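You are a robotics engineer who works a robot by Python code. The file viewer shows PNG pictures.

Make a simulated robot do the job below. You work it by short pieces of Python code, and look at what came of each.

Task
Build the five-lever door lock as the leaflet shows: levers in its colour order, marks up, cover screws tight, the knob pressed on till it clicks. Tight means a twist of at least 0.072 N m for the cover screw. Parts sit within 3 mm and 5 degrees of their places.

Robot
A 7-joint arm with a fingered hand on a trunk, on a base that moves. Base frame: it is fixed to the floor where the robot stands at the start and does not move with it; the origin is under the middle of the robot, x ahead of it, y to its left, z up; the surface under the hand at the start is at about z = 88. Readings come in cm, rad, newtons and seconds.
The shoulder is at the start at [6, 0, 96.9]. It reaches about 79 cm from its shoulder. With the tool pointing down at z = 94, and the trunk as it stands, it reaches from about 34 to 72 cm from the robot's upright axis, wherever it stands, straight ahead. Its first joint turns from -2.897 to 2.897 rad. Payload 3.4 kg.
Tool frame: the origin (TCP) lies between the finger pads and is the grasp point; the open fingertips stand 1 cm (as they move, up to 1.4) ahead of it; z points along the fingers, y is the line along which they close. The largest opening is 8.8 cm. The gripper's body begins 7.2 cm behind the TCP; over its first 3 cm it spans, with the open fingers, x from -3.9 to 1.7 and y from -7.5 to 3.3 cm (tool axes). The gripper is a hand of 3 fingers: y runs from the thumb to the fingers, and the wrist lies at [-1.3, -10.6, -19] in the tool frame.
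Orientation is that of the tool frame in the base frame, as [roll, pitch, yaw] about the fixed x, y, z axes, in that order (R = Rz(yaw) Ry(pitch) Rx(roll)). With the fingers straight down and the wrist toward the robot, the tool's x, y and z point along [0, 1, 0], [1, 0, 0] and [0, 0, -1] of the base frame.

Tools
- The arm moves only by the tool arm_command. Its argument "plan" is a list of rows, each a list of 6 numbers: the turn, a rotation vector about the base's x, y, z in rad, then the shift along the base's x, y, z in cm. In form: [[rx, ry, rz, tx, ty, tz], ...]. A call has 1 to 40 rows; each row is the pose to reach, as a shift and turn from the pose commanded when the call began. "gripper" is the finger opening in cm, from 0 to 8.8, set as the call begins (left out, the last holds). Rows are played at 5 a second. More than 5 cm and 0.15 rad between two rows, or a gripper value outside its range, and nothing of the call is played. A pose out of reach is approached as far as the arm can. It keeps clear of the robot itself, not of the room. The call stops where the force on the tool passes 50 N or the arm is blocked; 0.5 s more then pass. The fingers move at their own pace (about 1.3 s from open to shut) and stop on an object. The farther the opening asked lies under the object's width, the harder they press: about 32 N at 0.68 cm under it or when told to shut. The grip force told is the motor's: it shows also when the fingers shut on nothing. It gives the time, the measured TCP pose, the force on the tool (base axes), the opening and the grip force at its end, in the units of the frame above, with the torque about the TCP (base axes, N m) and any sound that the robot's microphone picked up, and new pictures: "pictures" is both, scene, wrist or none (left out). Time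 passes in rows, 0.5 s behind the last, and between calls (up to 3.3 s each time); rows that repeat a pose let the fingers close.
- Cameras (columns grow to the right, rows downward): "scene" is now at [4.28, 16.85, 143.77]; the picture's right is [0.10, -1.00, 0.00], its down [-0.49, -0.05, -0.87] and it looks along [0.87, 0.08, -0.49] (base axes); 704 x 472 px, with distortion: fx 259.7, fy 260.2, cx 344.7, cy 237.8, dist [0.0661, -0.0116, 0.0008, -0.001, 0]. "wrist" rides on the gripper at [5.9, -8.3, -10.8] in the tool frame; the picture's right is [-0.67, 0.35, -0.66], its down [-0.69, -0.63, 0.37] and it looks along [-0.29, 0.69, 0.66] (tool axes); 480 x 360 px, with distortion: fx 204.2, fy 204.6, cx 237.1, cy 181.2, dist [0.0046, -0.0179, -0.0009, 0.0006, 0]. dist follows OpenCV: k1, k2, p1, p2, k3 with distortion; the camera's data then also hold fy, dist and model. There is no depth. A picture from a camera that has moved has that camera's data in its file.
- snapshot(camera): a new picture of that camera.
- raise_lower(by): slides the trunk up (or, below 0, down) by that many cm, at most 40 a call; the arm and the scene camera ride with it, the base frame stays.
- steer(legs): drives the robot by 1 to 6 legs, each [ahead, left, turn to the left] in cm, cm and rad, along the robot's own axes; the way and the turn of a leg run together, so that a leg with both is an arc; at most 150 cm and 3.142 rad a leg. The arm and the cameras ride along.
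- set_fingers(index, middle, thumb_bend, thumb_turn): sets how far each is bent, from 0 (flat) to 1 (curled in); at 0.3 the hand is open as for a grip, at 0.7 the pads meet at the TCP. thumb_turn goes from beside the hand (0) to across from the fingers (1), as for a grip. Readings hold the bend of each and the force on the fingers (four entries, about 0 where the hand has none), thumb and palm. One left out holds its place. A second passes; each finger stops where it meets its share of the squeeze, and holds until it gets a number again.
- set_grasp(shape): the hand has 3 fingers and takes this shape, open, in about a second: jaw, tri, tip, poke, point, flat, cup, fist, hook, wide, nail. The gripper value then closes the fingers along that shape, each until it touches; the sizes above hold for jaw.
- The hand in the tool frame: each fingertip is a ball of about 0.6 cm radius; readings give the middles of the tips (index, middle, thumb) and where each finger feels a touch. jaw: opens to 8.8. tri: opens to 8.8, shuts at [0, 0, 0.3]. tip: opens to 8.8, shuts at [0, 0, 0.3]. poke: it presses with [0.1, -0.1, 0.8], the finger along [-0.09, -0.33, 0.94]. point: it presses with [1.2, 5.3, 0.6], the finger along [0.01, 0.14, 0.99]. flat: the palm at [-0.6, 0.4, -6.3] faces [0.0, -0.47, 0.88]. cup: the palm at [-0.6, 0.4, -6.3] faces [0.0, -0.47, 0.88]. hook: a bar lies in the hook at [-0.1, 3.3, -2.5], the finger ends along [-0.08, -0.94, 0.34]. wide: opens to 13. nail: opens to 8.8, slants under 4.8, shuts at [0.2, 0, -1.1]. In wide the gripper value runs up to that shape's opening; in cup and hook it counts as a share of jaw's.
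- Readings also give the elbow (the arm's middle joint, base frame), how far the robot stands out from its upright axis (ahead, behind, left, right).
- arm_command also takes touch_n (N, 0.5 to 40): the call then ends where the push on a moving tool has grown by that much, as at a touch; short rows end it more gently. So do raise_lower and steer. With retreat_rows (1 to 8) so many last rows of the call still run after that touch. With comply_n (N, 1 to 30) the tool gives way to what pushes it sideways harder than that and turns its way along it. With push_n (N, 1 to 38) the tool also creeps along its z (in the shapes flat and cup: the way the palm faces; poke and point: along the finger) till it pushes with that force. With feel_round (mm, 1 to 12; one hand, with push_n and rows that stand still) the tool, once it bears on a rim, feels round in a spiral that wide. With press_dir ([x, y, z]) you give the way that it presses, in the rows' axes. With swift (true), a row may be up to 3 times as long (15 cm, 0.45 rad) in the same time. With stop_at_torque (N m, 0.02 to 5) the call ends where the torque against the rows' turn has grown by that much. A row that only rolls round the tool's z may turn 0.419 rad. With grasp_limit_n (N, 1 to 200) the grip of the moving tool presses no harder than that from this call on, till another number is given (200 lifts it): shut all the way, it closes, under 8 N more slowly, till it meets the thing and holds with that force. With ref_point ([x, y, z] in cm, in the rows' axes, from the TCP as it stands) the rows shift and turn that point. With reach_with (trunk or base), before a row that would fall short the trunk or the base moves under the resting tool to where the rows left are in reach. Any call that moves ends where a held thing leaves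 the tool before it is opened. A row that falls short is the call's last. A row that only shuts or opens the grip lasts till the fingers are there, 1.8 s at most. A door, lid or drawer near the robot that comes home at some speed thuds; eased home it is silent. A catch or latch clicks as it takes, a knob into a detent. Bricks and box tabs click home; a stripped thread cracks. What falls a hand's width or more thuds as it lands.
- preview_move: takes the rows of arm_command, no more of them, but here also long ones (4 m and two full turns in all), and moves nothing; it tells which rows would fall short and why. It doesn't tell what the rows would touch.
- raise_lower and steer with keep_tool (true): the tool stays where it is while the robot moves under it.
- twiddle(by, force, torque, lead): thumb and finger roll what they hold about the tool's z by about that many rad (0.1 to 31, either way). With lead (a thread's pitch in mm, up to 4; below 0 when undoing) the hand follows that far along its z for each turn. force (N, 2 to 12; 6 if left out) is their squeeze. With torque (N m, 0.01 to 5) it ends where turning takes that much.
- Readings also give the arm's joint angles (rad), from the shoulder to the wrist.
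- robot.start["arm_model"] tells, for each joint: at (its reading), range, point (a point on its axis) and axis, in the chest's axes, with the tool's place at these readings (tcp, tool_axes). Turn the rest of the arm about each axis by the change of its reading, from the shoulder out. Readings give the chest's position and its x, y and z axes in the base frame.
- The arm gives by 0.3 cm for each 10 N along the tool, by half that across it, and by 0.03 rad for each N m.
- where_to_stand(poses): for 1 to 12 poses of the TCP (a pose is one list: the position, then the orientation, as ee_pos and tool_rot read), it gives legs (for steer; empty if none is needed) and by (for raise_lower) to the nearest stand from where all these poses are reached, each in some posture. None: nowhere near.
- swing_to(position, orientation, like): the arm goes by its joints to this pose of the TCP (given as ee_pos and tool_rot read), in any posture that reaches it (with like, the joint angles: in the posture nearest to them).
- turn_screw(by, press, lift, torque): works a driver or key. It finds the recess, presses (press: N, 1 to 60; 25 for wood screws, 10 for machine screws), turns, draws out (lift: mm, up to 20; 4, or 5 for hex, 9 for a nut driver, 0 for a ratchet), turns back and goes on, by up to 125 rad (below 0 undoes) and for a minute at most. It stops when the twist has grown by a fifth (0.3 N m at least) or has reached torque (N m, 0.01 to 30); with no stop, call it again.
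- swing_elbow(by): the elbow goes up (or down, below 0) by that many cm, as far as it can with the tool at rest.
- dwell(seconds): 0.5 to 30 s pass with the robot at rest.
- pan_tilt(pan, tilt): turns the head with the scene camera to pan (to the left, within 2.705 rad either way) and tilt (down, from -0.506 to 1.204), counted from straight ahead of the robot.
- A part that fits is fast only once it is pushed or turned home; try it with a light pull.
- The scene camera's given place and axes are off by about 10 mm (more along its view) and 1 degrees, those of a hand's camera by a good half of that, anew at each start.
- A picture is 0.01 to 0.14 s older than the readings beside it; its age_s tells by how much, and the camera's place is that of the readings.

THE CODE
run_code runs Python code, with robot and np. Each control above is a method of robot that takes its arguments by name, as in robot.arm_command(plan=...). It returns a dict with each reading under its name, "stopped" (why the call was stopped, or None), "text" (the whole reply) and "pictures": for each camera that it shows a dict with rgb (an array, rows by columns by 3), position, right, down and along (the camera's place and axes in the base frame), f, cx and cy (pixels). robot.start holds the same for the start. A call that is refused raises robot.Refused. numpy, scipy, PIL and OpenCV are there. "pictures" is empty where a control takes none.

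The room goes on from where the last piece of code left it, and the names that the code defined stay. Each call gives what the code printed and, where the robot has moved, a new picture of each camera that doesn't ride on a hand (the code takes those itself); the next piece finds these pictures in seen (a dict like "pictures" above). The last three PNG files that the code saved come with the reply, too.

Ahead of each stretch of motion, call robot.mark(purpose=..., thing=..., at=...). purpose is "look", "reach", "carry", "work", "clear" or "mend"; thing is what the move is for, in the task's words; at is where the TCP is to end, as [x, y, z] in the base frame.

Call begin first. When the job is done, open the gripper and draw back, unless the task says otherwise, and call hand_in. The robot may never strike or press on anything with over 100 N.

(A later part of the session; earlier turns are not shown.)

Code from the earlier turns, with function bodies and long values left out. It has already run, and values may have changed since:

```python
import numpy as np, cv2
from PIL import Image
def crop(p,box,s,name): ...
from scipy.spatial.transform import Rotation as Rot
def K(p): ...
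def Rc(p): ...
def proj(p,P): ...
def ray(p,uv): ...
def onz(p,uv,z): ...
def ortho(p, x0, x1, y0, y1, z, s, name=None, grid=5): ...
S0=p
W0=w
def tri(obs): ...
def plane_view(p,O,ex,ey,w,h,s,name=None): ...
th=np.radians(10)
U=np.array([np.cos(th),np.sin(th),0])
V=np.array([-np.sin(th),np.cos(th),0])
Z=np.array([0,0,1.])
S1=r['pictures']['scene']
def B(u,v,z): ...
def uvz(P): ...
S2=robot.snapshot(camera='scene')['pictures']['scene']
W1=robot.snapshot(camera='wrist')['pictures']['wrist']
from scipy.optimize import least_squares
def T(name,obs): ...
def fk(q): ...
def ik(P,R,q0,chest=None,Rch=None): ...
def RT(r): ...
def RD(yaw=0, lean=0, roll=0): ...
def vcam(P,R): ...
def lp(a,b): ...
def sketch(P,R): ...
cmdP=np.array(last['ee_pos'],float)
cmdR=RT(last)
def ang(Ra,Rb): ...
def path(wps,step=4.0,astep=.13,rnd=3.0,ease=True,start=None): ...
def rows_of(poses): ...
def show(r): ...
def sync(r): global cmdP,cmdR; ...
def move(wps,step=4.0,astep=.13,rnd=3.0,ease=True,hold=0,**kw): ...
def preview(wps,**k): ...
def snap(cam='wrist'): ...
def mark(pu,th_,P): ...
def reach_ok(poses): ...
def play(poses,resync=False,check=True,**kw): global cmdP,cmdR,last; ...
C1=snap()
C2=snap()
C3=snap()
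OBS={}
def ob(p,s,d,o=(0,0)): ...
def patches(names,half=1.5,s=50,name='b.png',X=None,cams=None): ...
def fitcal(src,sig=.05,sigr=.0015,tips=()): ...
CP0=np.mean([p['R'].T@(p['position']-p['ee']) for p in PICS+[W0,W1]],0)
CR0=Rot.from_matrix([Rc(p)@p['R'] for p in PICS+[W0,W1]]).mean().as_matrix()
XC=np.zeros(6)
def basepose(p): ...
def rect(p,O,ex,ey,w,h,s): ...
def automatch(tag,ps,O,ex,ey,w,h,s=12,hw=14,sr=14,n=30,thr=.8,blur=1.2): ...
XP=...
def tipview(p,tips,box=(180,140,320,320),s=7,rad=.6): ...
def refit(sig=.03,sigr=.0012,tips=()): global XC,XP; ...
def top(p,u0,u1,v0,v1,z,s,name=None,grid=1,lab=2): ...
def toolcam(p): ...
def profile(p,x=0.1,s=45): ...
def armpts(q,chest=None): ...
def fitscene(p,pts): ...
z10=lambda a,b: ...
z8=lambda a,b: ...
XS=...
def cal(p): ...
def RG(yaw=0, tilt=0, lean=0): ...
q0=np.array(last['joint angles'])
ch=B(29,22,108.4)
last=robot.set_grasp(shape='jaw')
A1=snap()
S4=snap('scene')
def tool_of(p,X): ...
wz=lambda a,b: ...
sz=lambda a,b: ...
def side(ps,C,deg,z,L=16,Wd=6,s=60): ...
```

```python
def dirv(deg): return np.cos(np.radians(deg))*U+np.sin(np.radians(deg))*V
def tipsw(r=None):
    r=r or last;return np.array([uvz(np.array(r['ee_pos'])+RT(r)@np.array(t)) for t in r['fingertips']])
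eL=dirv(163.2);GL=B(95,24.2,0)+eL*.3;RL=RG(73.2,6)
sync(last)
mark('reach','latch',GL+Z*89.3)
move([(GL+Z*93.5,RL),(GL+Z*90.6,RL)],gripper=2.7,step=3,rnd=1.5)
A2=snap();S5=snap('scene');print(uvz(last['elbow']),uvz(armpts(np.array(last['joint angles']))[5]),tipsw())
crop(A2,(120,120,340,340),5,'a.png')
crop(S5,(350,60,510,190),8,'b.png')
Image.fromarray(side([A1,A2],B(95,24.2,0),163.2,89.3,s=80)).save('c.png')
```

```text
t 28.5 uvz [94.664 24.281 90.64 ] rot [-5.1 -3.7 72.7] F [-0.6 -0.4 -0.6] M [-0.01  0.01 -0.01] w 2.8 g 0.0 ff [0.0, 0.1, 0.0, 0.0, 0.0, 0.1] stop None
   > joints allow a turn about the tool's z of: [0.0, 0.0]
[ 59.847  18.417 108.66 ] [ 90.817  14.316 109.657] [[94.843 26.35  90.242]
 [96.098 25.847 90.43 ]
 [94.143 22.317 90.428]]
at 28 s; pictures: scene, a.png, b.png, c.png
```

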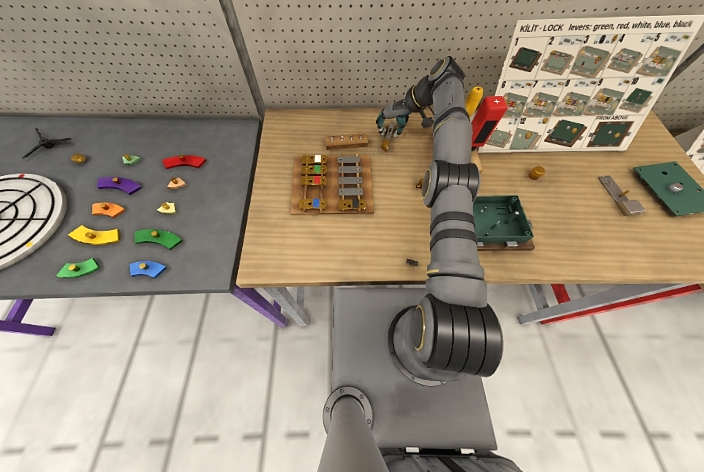

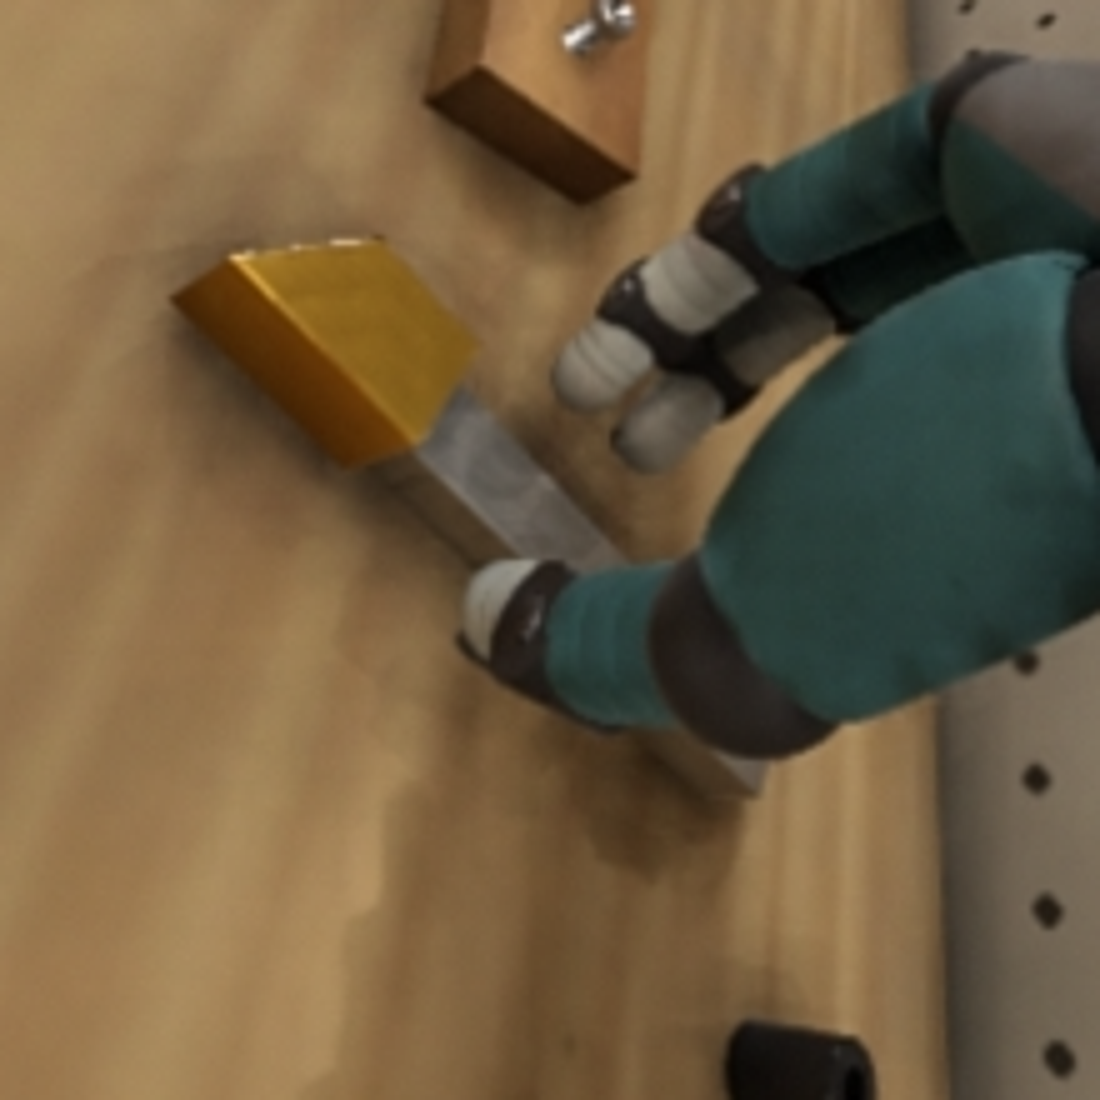

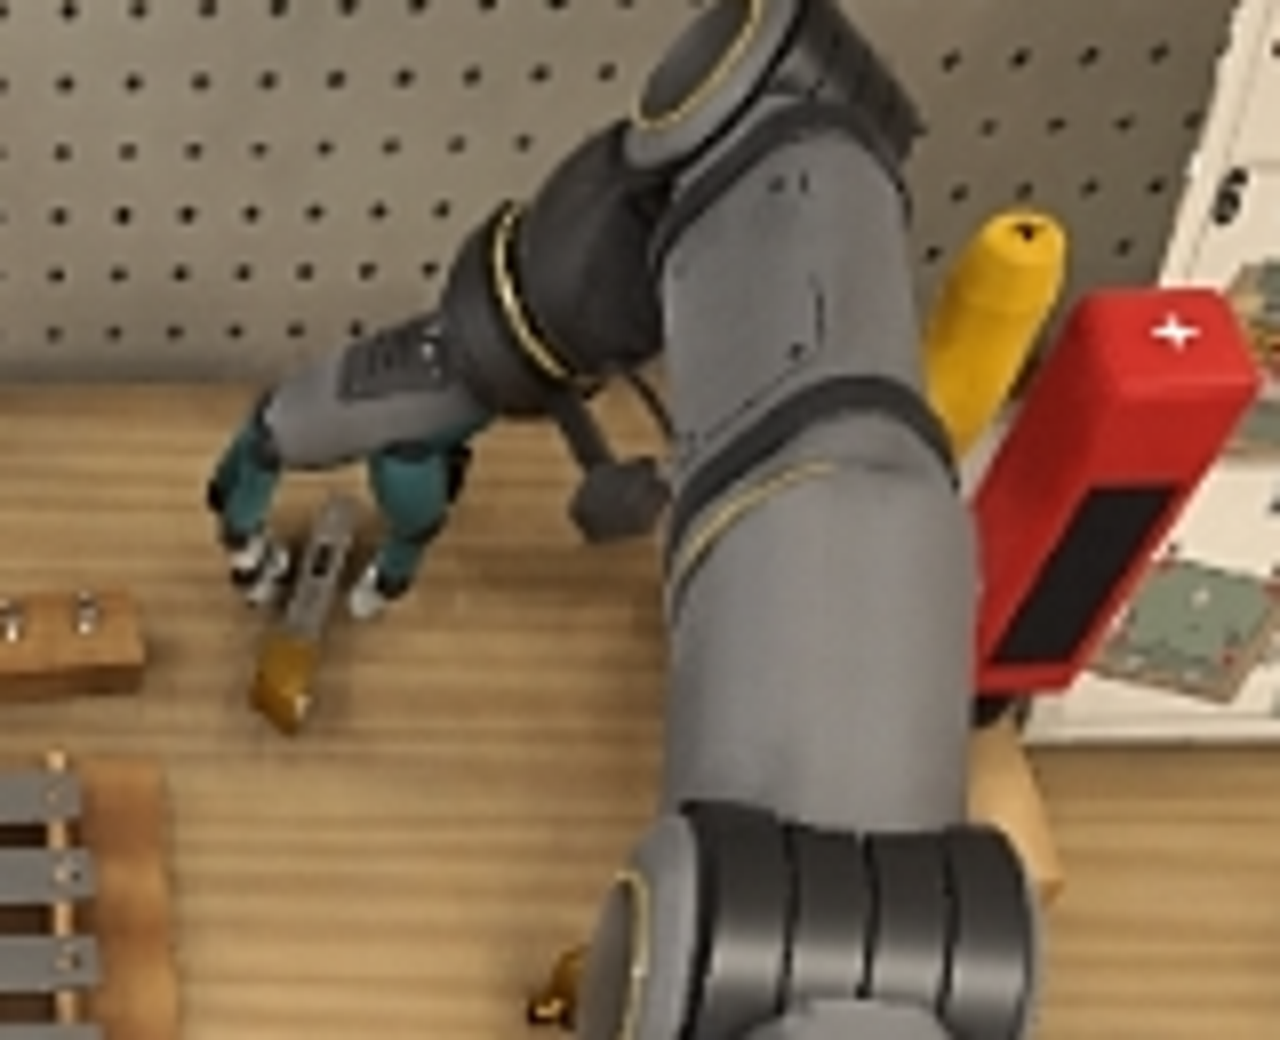

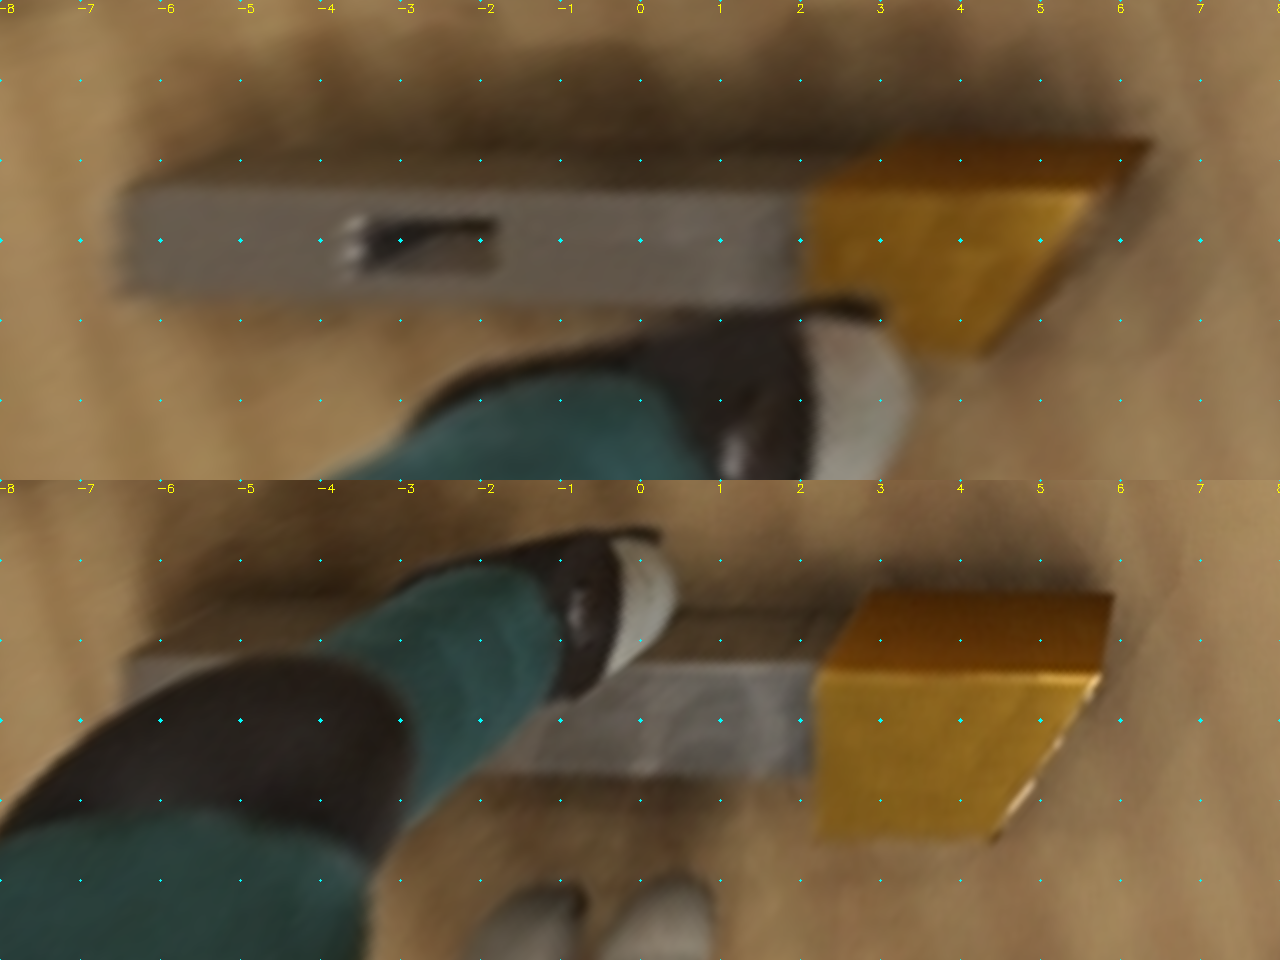

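```python
print(uvz(last['chest position']))
sync(last);RL=RG(73.2,7.5)
r=move([(GL+Z*88.9,RL)],step=.25,ease=False,touch_n=2.5)
print(tipsw())
```

```text
[ 27.834  21.95  107.17 ]
t 30.2 uvz [94.814 24.264 89.11 ] rot [-6.2 -4.7 73.3] F [-1.   0.9  2. ] M [-0.   -0.01 -0.02] w 2.81 g 0.0 ff [1.9, 0.0, 0.0, 0.0, 0.0, 0.1] stop None
   > touch: [[0.76, 2.09, 0.97], -, -]
   > joints allow a turn about the tool's z of: [2.618, 0.0]
[[94.979 26.333 88.703]
 [96.234 25.845 88.925]
 [94.319 22.294 88.898]]
at 30 s; pictures: scene
```

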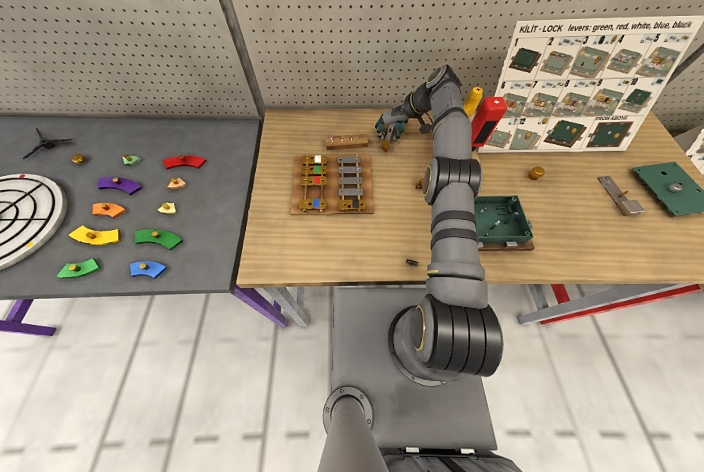

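```python
play([(cmdP+Z*.02,cmdR)]*2,gripper=0,grasp_limit_n=18)
print(last['fingertips'],last['bend'],tipsw())
A3=snap();S6=snap('scene')
crop(A3,(120,120,340,340),5,'a.png')
crop(S6,(365,100,425,160),16,'b.png')
Image.fromarray(side([A2,A3],B(95,24.2,0),163.2,89.25,s=80)).save('c.png')
```

```text
t 31.8 uvz [94.825 24.212 89.08 ] rot [-6.3 -4.7 73.2] F [-0.1 -0.4  2.2] M [ 0.03 -0.01 -0.02] w 1.03 g 17.7 ff [11.3, 5.9, 0.1, 0.0, 15.9, 0.0] stop None
   > touch: [[0.58, 0.64, 0.44], [-0.75, 0.46, 0.3], [-0.03, -0.89, 0.21]]
   > joints allow a turn about the tool's z of: [2.618, 0.0]
[[0.62, 0.9, 0.23], [-0.89, 0.94, 0.23], [-0.01, -1.2, 0.24]] [0.68, 0.68, 0.63, 1.0] [[94.522 25.242 88.773]
 [95.968 24.85  88.966]
 [94.519 23.051 88.843]]
at 32 s; pictures: scene, a.png, b.png, c.png
```

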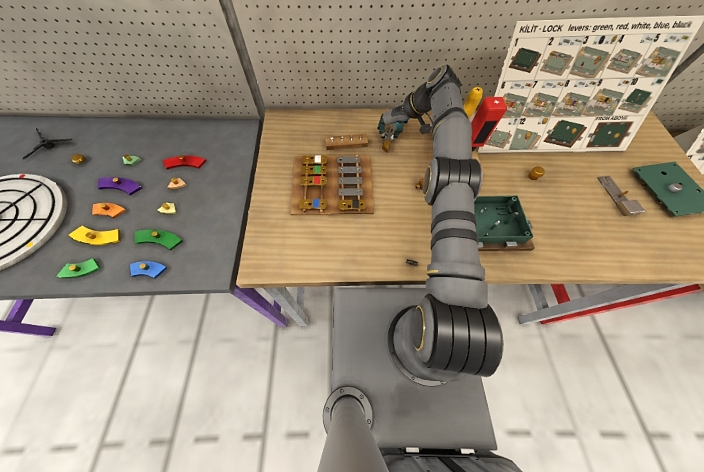

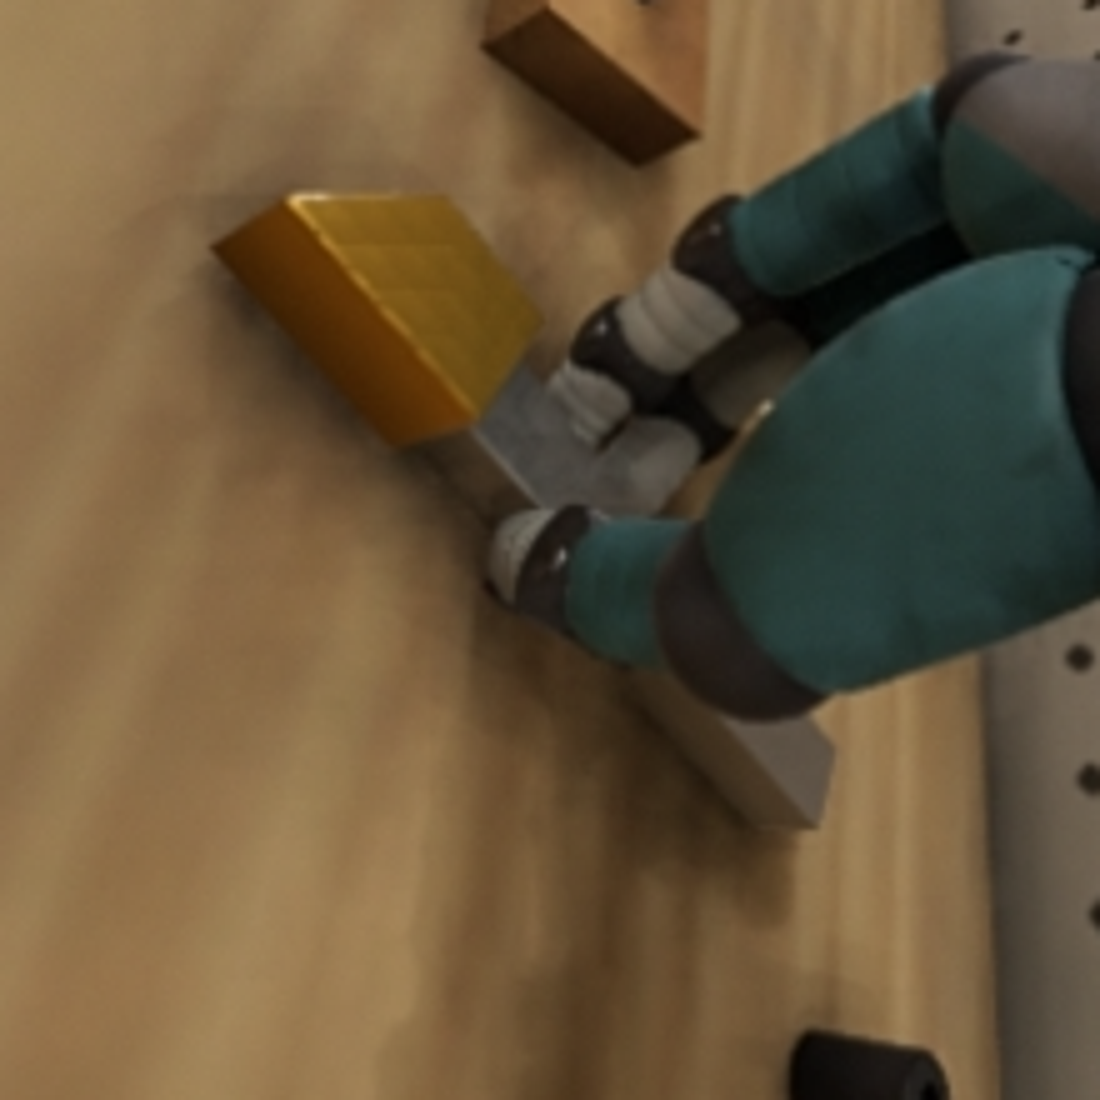

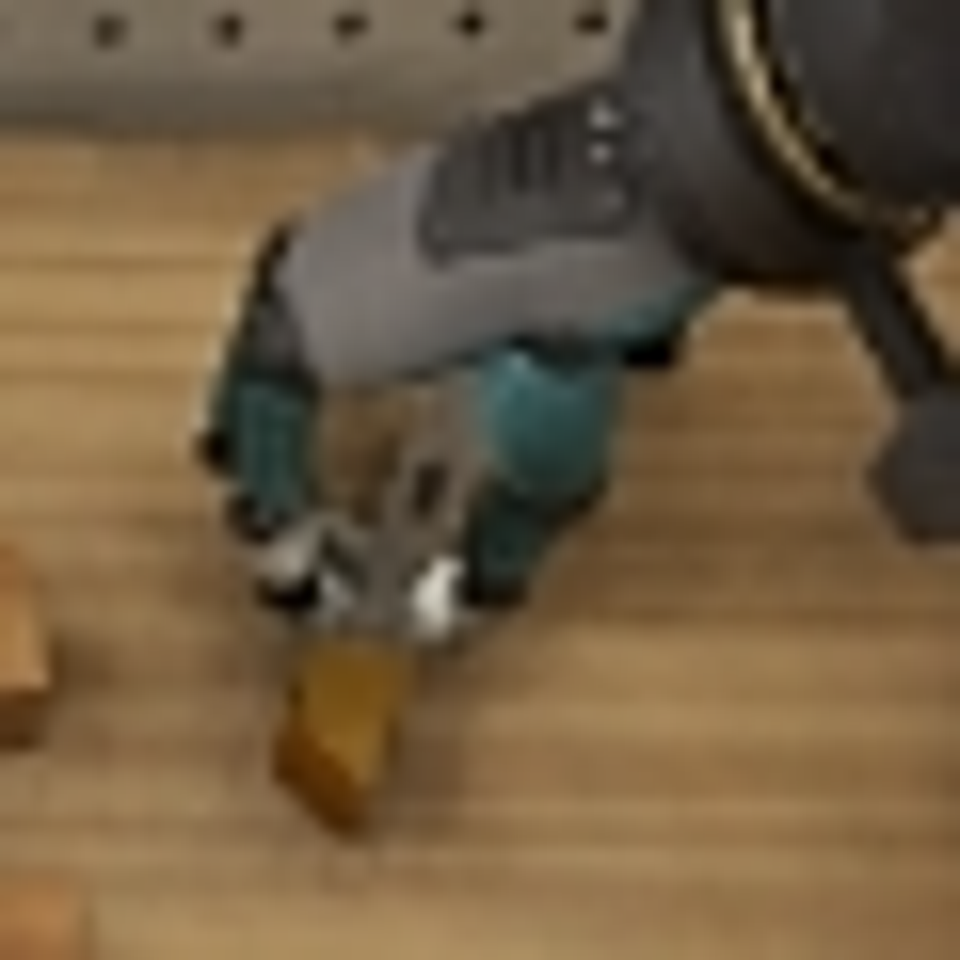

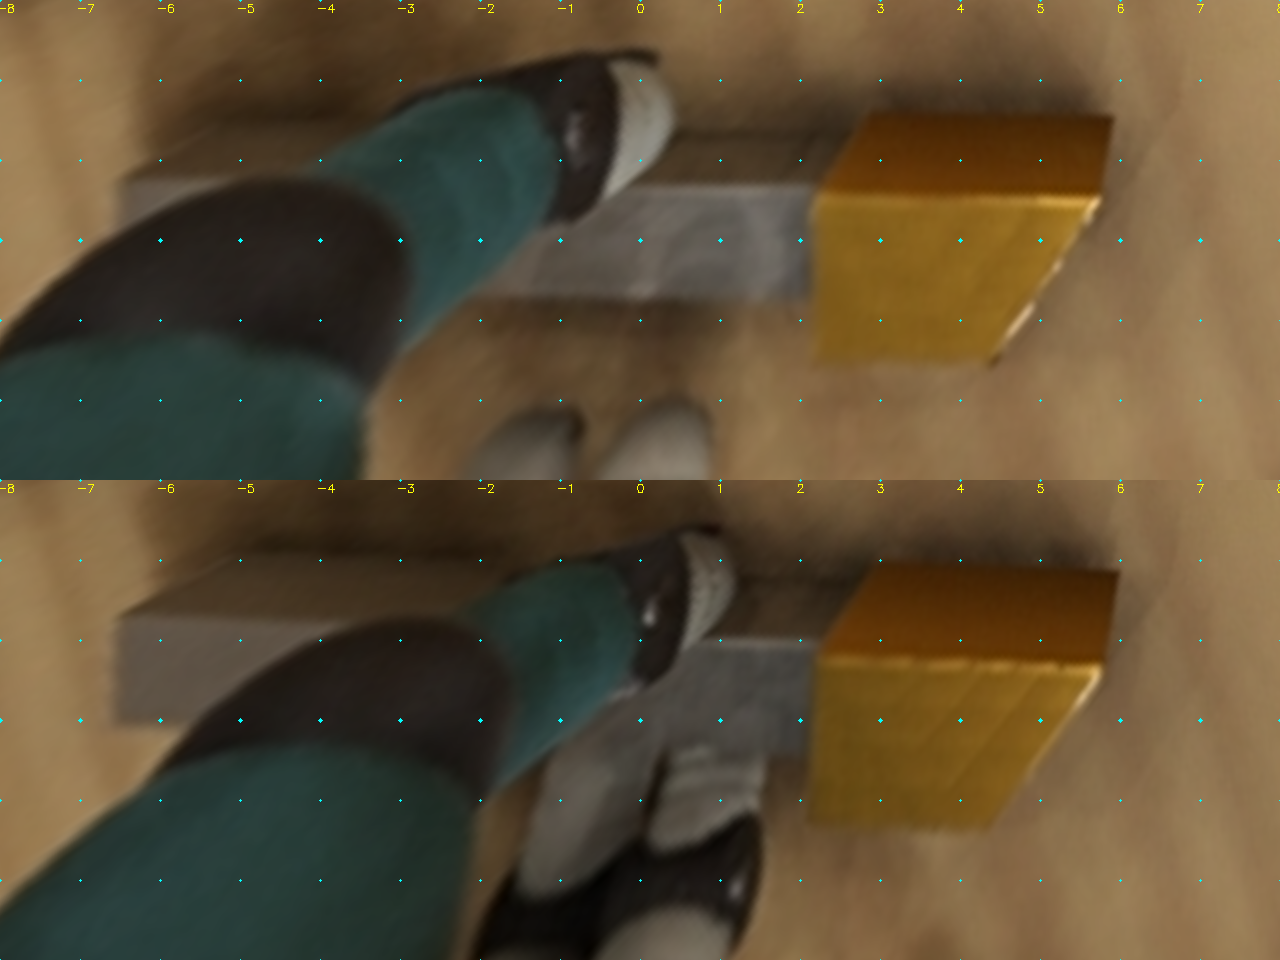

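```python
ob(A1,4.5,dict(blkFRb=(677,664),blkFRt=(713,657),blkBRt=(807,697),blkBRb=(771,707),ltipb=(540,848),ltipt=(576,838),rkBR=(566,614),s1=(818,362),s2=(813,436),s3=(803,517)),(60,60))
ob(A2,5,dict(blkFRb=(425,98),blkFRt=(481,63),blkBRt=(636,178),blkBRb=(584,204),ltipb=(171,298),ltipt=(233,258)),(120,120))
ob(A3,5,dict(blkFRb=(483,44),blkFRt=(549,8),blkBRt=(699,135),blkBRb=(641,165)),(120,120))
ZP=dict(blkFRb=88.05,blkBRb=88.05,ltipb=88.05,stFLb=88.05,stFRb=88.05)
TIPS=[(np.array(C3['tips'][0]),np.array([200+374/7-.5,160+239/7-.5])),(np.array(C3['tips'][2]),np.array([200+260/7-.5,160+503/7-.5])),(np.array([.5,4.98,.24]),np.array([175+534/7-.5,160+75/7-.5])),(np.array([-.93,5,.39]),np.array([175+601/7-.5,160+155/7-.5]))]
def fitcal(src,sig=.03,sigr=.0012,tips=(),zp=None):
    zp=ZP if zp is None else zp
    names=[k for k in OBS if len(OBS[k])>1];ids={}
    for k in names:
        for i,(p,_) in OBS[k].items(): ids[i]=p
    il=list(ids);bs={i:(ids[i]['ee'],ids[i]['R']) for i in il}
    X0=np.array([tri([(cal(p),uv) for p,uv in OBS[k].values()])[0] for k in names])
    js={i:[j for j,k in enumerate(names) if i in OBS[k]] for i in il};uvs={i:np.array([OBS[names[j]][i][1] for j in js[i]]) for i in il}
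    zi=[names.index(k) for k in zp if k in names];zv=np.array([zp[names[j]] for j in zi])
    def f(x):
        X=x[6+6*len(il):].reshape(-1,3);e=[];M=CR0@Rot.from_rotvec(x[3:6]).as_matrix().T
        for j,i in enumerate(il):
            d=x[6+6*j:12+6*j];P,R=bs[i];R=Rot.from_rotvec(d[3:]).as_matrix()@R
            c=dict(W1);c['position']=P+d[:3]+R@(CP0+x[:3]);c['right'],c['down'],c['along']=M@R.T
            e.append(((proj(c,X[js[i]])-uvs[i])/.4).ravel())
        c=dict(W1);c['position']=CP0+x[:3];c['right'],c['down'],c['along']=M
        for Xt,uv in tips: e.append((proj(c,Xt)-uv)/.7)
        return np.r_[np.concatenate(e),(X[zi,2]-zv)/.08,x[:3]/.5,x[3:6]/.01,(x[6:6+6*len(il)].reshape(-1,6)/np.array([sig]*3+[sigr]*3)).ravel()]
    s=least_squares(f,np.r_[XC,np.zeros(6*len(il)),X0.ravel()],loss='soft_l1',f_scale=2,x_scale='jac')
    cov=np.linalg.inv(s.jac.T@s.jac)
    print('cost',round(s.cost,1),'n',len(s.fun)-len(s.x),'dp',s.x[:3],'+-',np.sqrt(np.diag(cov))[:3],'dr deg',np.degrees(s.x[3:6]),'+-',np.degrees(np.sqrt(np.diag(cov))[3:6]))
    return s.x[:6],dict(zip(names,s.x[6+6*len(il):].reshape(-1,3))),dict(zip(il,s.x[6:6+6*len(il)].reshape(-1,6)))
x,X_,_=fitcal('ee',tips=TIPS,zp={});print([round(X_[k][2],2) for k in ZP])
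dd=refit(tips=TIPS);print([round(XP[k][2],2) for k in ZP])
for k in XP:
    if not k.startswith('lf'): print(k,uvz(XP[k]))
R_grip=cmdR.copy();P_grip=cmdP.copy()
mark('carry','latch',B(66.2,5.2,92))
move([(B(93.5,24.8,93),RG(73,7.5)),(B(76,21,98),RG(45,7.5)),(B(66.2,7,97.5),RG(3,5))],step=3.5,rnd=4)
A4=snap();S7=snap('scene');print(last['fingertips'])
crop(A4,(60,100,340,360),4.5,'a.png')
crop(S7,(420,130,560,260),8,'b.png')
```

```text
cost 36.9 n 261 dp [-0.123  0.091  0.307] +- [0.041 0.039 0.057] dr deg [0.388 0.452 0.41 ] +- [0.068 0.073 0.052]
[np.float64(87.93), np.float64(87.99), np.float64(88.08), np.float64(88.32), np.float64(88.3)]
cost 38.9 n 266 dp [-0.145  0.122  0.354] +- [0.038 0.034 0.044] dr deg [0.375 0.417 0.407] +- [0.067 0.07  0.051]
[np.float64(88.01), np.float64(88.04), np.float64(88.06), np.float64(88.12), np.float64(88.06)]
bBL [67.97   8.642 92.817]
bBR [68.214 -5.085 92.74 ]
bFR [58.257 -5.239 92.812]
pinL [66.321  2.186 91.51 ]
pinP [61.216  0.938 93.115]
post [62.819 -3.082 94.497]
tabR [63.314 -9.456 88.443]
fol [76.227 15.676 90.106]
stFLt [75.518  8.941 94.982]
stFRt [75.703  2.021 94.962]
stFLb [75.548  8.896 88.123]
stFRb [75.882  2.127 88.057]
leafBL [88.701 -2.289 88.3  ]
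bdFR [55.943 -8.343 88.751]
pinB [58.493  3.662 91.984]
tabL [62.931 12.86  88.501]
rkFR [66.915 30.17  88.251]
rkBR [87.938 30.683 88.215]
s1 [92.681 42.36  90.396]
s2 [93.22  39.527 90.27 ]
s3 [93.474 36.47  90.26 ]
bdBL [70.292 11.672 89.405]
blkFRb [91.786 31.067 88.007]
blkFRt [91.866 31.053 89.462]
blkBRt [95.88  31.638 89.31 ]
blkBRb [95.756 31.459 88.035]
ltipb [89.269 25.149 88.061]
ltipt [89.374 25.343 89.353]
t 35.3 uvz [66.234  6.954 97.74 ] rot [-5.1 -0.2  3.4] F [-1.2  0.6 -1.6] M [-0.01  0.01  0.  ] w 0.96 g 17.8 ff [10.0, 6.4, 0.0, 0.0, 16.5, 0.1] stop None
   > touch: [[0.53, 0.58, 0.27], [-0.76, 0.5, 0.34], [0.02, -0.85, 0.11]]
   > joints allow a turn about the tool's z of: [0.175, -3.316]
[[0.54, 0.88, 0.31], [-0.81, 0.85, 0.22], [0.08, -1.16, 0.2]]
at 35 s; pictures: scene, a.png, b.png
```

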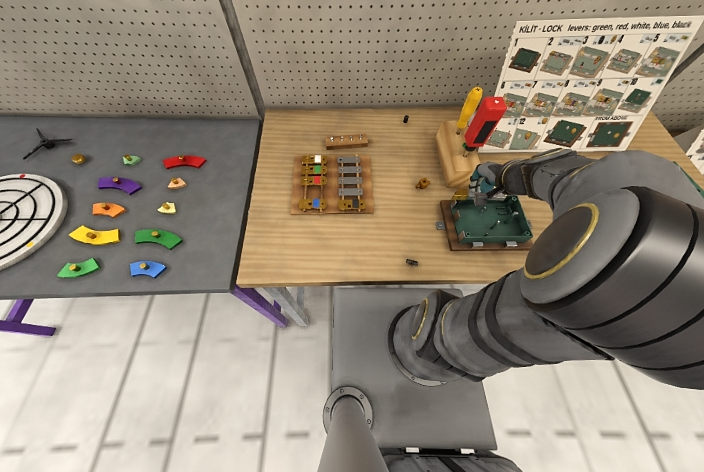

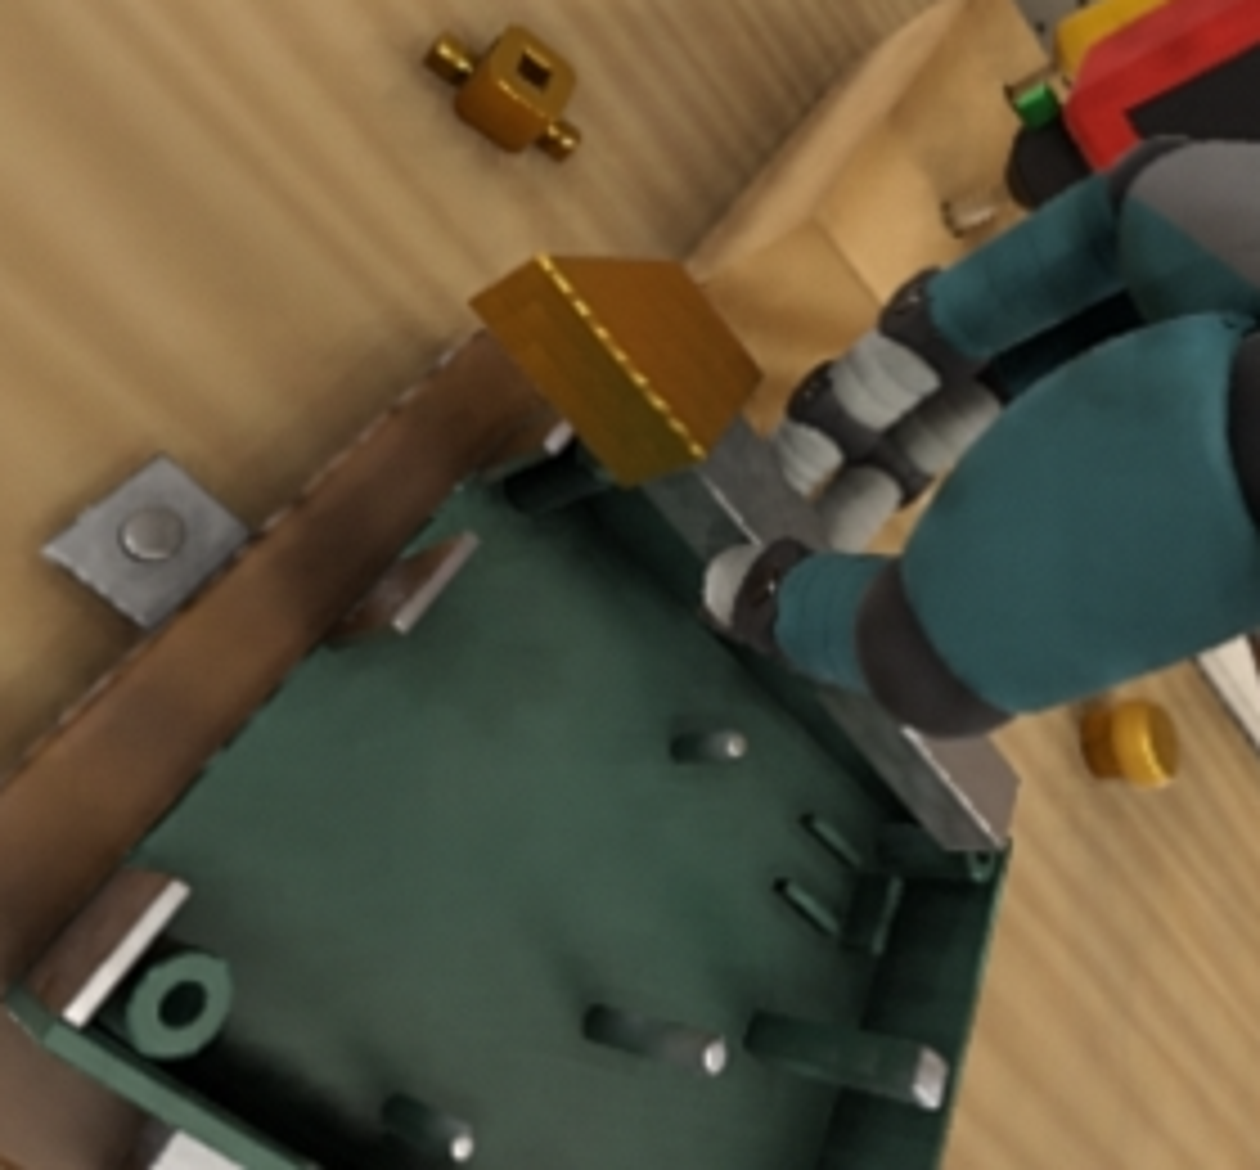

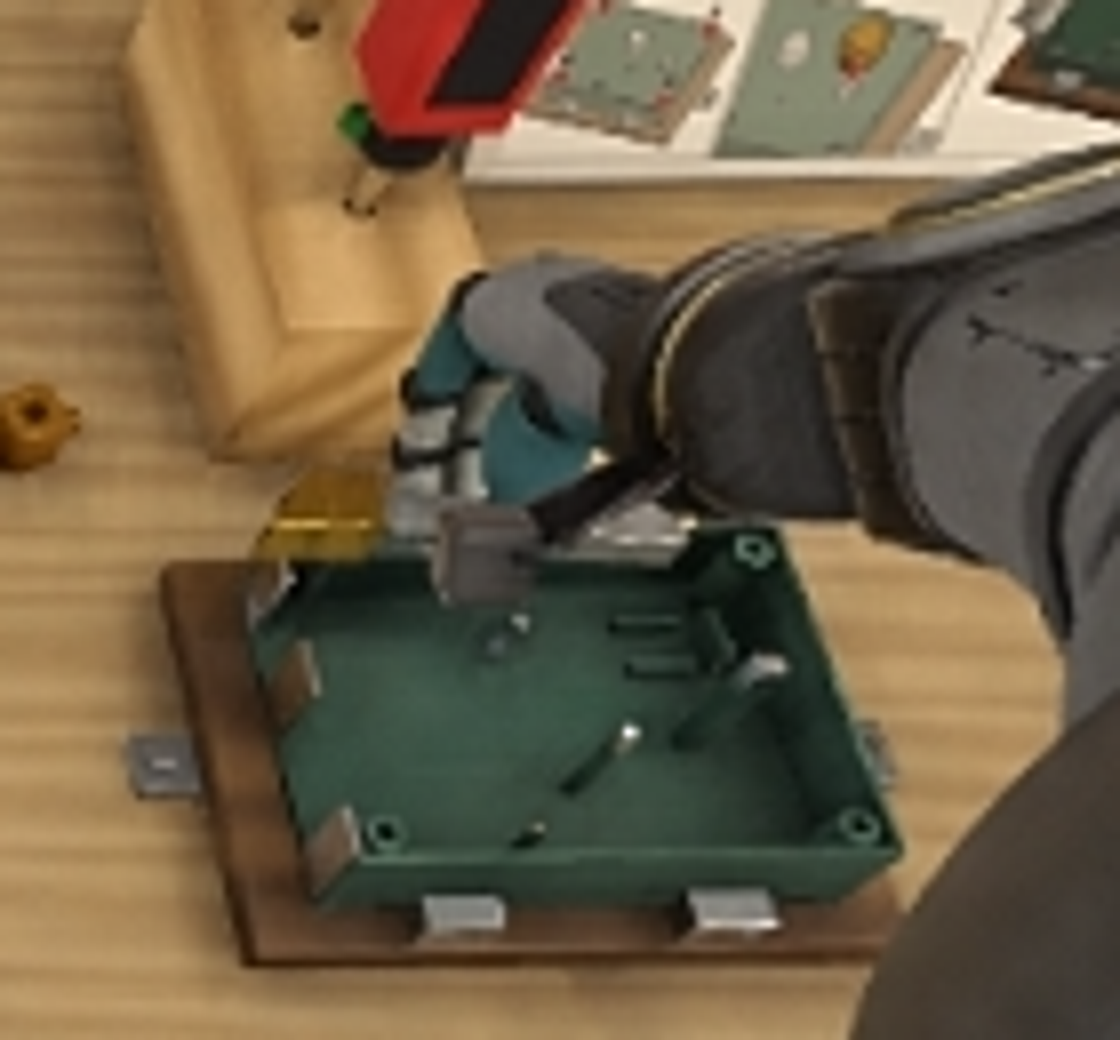

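```python
ob(A4,4.5,dict(bFL=(182,1004),bBR=(983,864),pinL=(735,744),pinP=(713,1055),pinB=(460,1143),post=(927,1079),tabL=(152,533),fol=(535,68),
  wMa=(397,624),wMb=(408,633),wMc=(468,531),wMd=(479,540),wFa=(63,1014),wFb=(81,1026),wFc=(176,877),wFd=(191,890)),(60,100))
ob(C2,4,dict(wMa=(594,617),wMb=(598,628),wMc=(665,606),wMd=(668,615),wFa=(320,662),wFb=(326,676),wFc=(413,651),wFd=(417,664),wBa=(733,593),wBb=(736,601)))
ob(C3,4,dict(wMc=(389,1390),wMd=(392,1412),wMa=(247,1421),wBa=(530,1355),wBb=(533,1373)))
ob(C1,4,dict(wBa=(182,289),wBb=(188,298),wMc=(75,331),wMd=(82,338)))
dd=refit(tips=TIPS)
CASE=1.1
for k in 'bBL bBR bFR bFL pinL pinP pinB post wMa wMb wMc wMd wFa wFb wFc wFd wBa wBb'.split(): print(k,uvz(XP[k]))
def px(s,o,d): return {k:np.array(v)/s-.5+np.array(o) for k,v in d.items()}
def latch_model(d):
    ws,hs,wh,hh,xt,xs,xp,xf=d   # y>0: side away from the camera
    return dict(tipt=(xp,-wh/2,hh),tipb=(xp,-wh/2,0),fft=(xf,wh/2,hh),frt=(xs,wh/2,hh),nrt=(xs,-wh/2,hh),nrb=(xs,-wh/2,0),tnt=(xt,-ws/2,hs),tft=(xt,ws/2,hs),tnb=(xt,-ws/2,0),slot=(0,0,hs))
def place(m,P,R): return {k:P+R@(np.array(v)*[1,-1,1]) for k,v in m.items()}
oA1=px(4.5,(60,60),dict(tipt=(576,838),tipb=(540,848),fft=(657,805),nrt=(676,930),nrb=(645,932),tnt=(870,1099),tft=(888,1053),slot=(803,1005)))
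oA2=px(5,(120,120),dict(tipt=(233,258),tipb=(171,298),fft=(382,238),frt=(481,346),nrt=(419,443),nrb=(346,467),tnt=(757,797)))
oA4=px(4.5,(60,100),dict(tipt=(541,255),tipb=(470,302),fft=(682,262),frt=(763,376),nrt=(706,458),nrb=(627,487),tnt=(1004,848),tft=(1021,778),tnb=(945,848)))
oS7=px(8,(420,130),dict(tipt=(271,524),tipb=(252,556),fft=(303,474),nrt=(380,524),tnt=(692,524)))
def Rz(d): return Rot.from_rotvec(Z*np.radians(d)+Z*th).as_matrix()
def f(x):
    m=latch_model(x[:8]);e=[]
    w1=place(m,B(x[8],x[9],88.05),Rz(x[10]));w2=place(m,B(*x[11:14]),Rot.from_rotvec(x[14:17]).as_matrix()@Rz(91))
    for p,o,w_ in((A1,oA1,w1),(A2,oA2,w1),(A4,oA4,w2),(S7,oS7,w2)):
        for k in o: e.append(proj(cal(p),w_[k])-o[k])
    return np.concatenate(e)
s=least_squares(f,[1.4,1,2,1.6,-3.7,4.7,8.4,7,97.5,23.4,163,66,4,96.7,0,0,0]);x=s.x;print(x[:8],x[8:11],x[11:14],np.degrees(uvz(x[14:17])));print(np.round(s.fun,1))
LD=x[:8];Pl=B(*x[11:14]);Rl=Rot.from_rotvec(x[14:17]).as_matrix()@Rz(91)
c_=A4['fix'];HP=c_[1].T@(Pl-c_[0]);HR=c_[1].T@Rl;print('in tool',HP,HR)
```

```text
cost 64.8 n 305 dp [-0.12   0.092  0.315] +- [0.034 0.032 0.043] dr deg [0.396 0.437 0.392] +- [0.066 0.067 0.05 ]
bBL [67.888  8.639 92.904]
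bBR [67.924 -5.061 93.036]
bFR [58.18  -5.21  92.956]
bFL [57.951  8.489 92.974]
pinL [66.115  2.143 91.818]
pinP [61.056  0.901 93.443]
pinB [58.393  3.622 92.209]
post [62.697 -3.062 94.632]
wMa [62.932  9.634 92.929]
wMb [62.941  9.34  92.92 ]
wMc [64.895  9.658 92.774]
wMd [64.884  9.406 92.861]
wFa [57.278  9.546 93.036]
wFb [57.281  9.277 92.973]
wFc [58.918  9.542 92.852]
wFd [58.908  9.271 92.792]
wBa [67.091  9.697 92.88 ]
wBb [67.08   9.452 92.919]
[ 1.355  1.168  1.99   1.633 -3.757  5.151  8.555  7.277] [ 97.681  23.494 162.13 ] [65.901  4.086 96.615] [ 1.674  2.936 -2.972]
[ 0.8  1.  -0.4 -0.2  0.1 -0.2  0.1  0.  -2.7 -0.4  0.5  0.6 -0.4 -0.1 -0.1  0.1  0.  -0.4  0.3 -0.3  0.4  0.2  0.1  0.1 -0.3  0.3  0.5  0.3  0.4 -0.7  0.2
 -0.3  0.5 -0.4 -0.7  0.1  0.   0.1 -0.4  0.2  0.2  0.1  0.3 -0.2 -0.1 -0.3  0.5 -0.1  0.  -0.  -0.3  0.4  0.1 -0.2  1.3  0.5  0.1  2.1]
in tool [-2.774 -0.533  1.359] [[ 0.989  0.088 -0.122]
 [ 0.095 -0.994  0.049]
 [-0.117 -0.06  -0.991]]
at 35 s; pictures: none, as the robot has not moved
```

```python
patches('bBL bBR bFR bFL pinL pinP pinB post tabL tabR'.split(),half=1.2,s=65,name='a.png',cams=[C1,C2,C3,A4,W0])
for k in OBS:
    if k in XP and not k.startswith('lf'):
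        e={i:np.round(proj(cal(p),XP[k])-uv,1).tolist() for i,(p,uv) in OBS[k].items()}
        if max(np.abs(v).max() for v in e.values())>.65: print(k,e)
for i in dd: print(i,dd[i][:3],dd[i][3:]*1000)
```

```text
stFLb {2: [0.2, 0.1], 3: [-0.6, -0.9], 4: [-0.1, -0.1], 'W0': [0.5, 0.8]}
wMa {12: [-0.9, -0.6], 3: [0.1, -0.0], 4: [0.1, 0.8]}
wMd {12: [0.4, 0.2], 3: [-0.1, -0.0], 4: [-0.7, -0.6], 2: [0.6, -0.2]}
wBa {3: [-0.1, 0.3], 4: [0.7, 0.2], 2: [-0.7, 0.1]}
2 [-0.061  0.006 -0.028] [-0.967  2.041  0.807]
3 [ 0.004 -0.054 -0.005] [-0.023 -0.179 -0.482]
4 [0.003 0.008 0.018] [ 0.458 -0.104  0.992]
W0 [ 0.02   0.007 -0.002] [-0.087 -0.03  -0.022]
12 [ 0.018  0.047 -0.019] [-0.12  -0.157  0.079]
6 [-0.005 -0.024 -0.017] [-0.556  0.13  -0.265]
1 [ 0.016 -0.011 -0.001] [-0.375 -0.634 -0.146]
W1 [ 0.006 -0.005  0.01 ] [ 0.072 -0.992 -0.485]
0 [-0.021 -0.002  0.012] [ 1.23   0.265 -0.076]
8 [-0.001  0.027  0.02 ] [0.292 0.068 0.072]
10 [ 0.003 -0.002 -0.002] [-0.053  0.1   -0.134]
at 35 s; pictures: a.png
```

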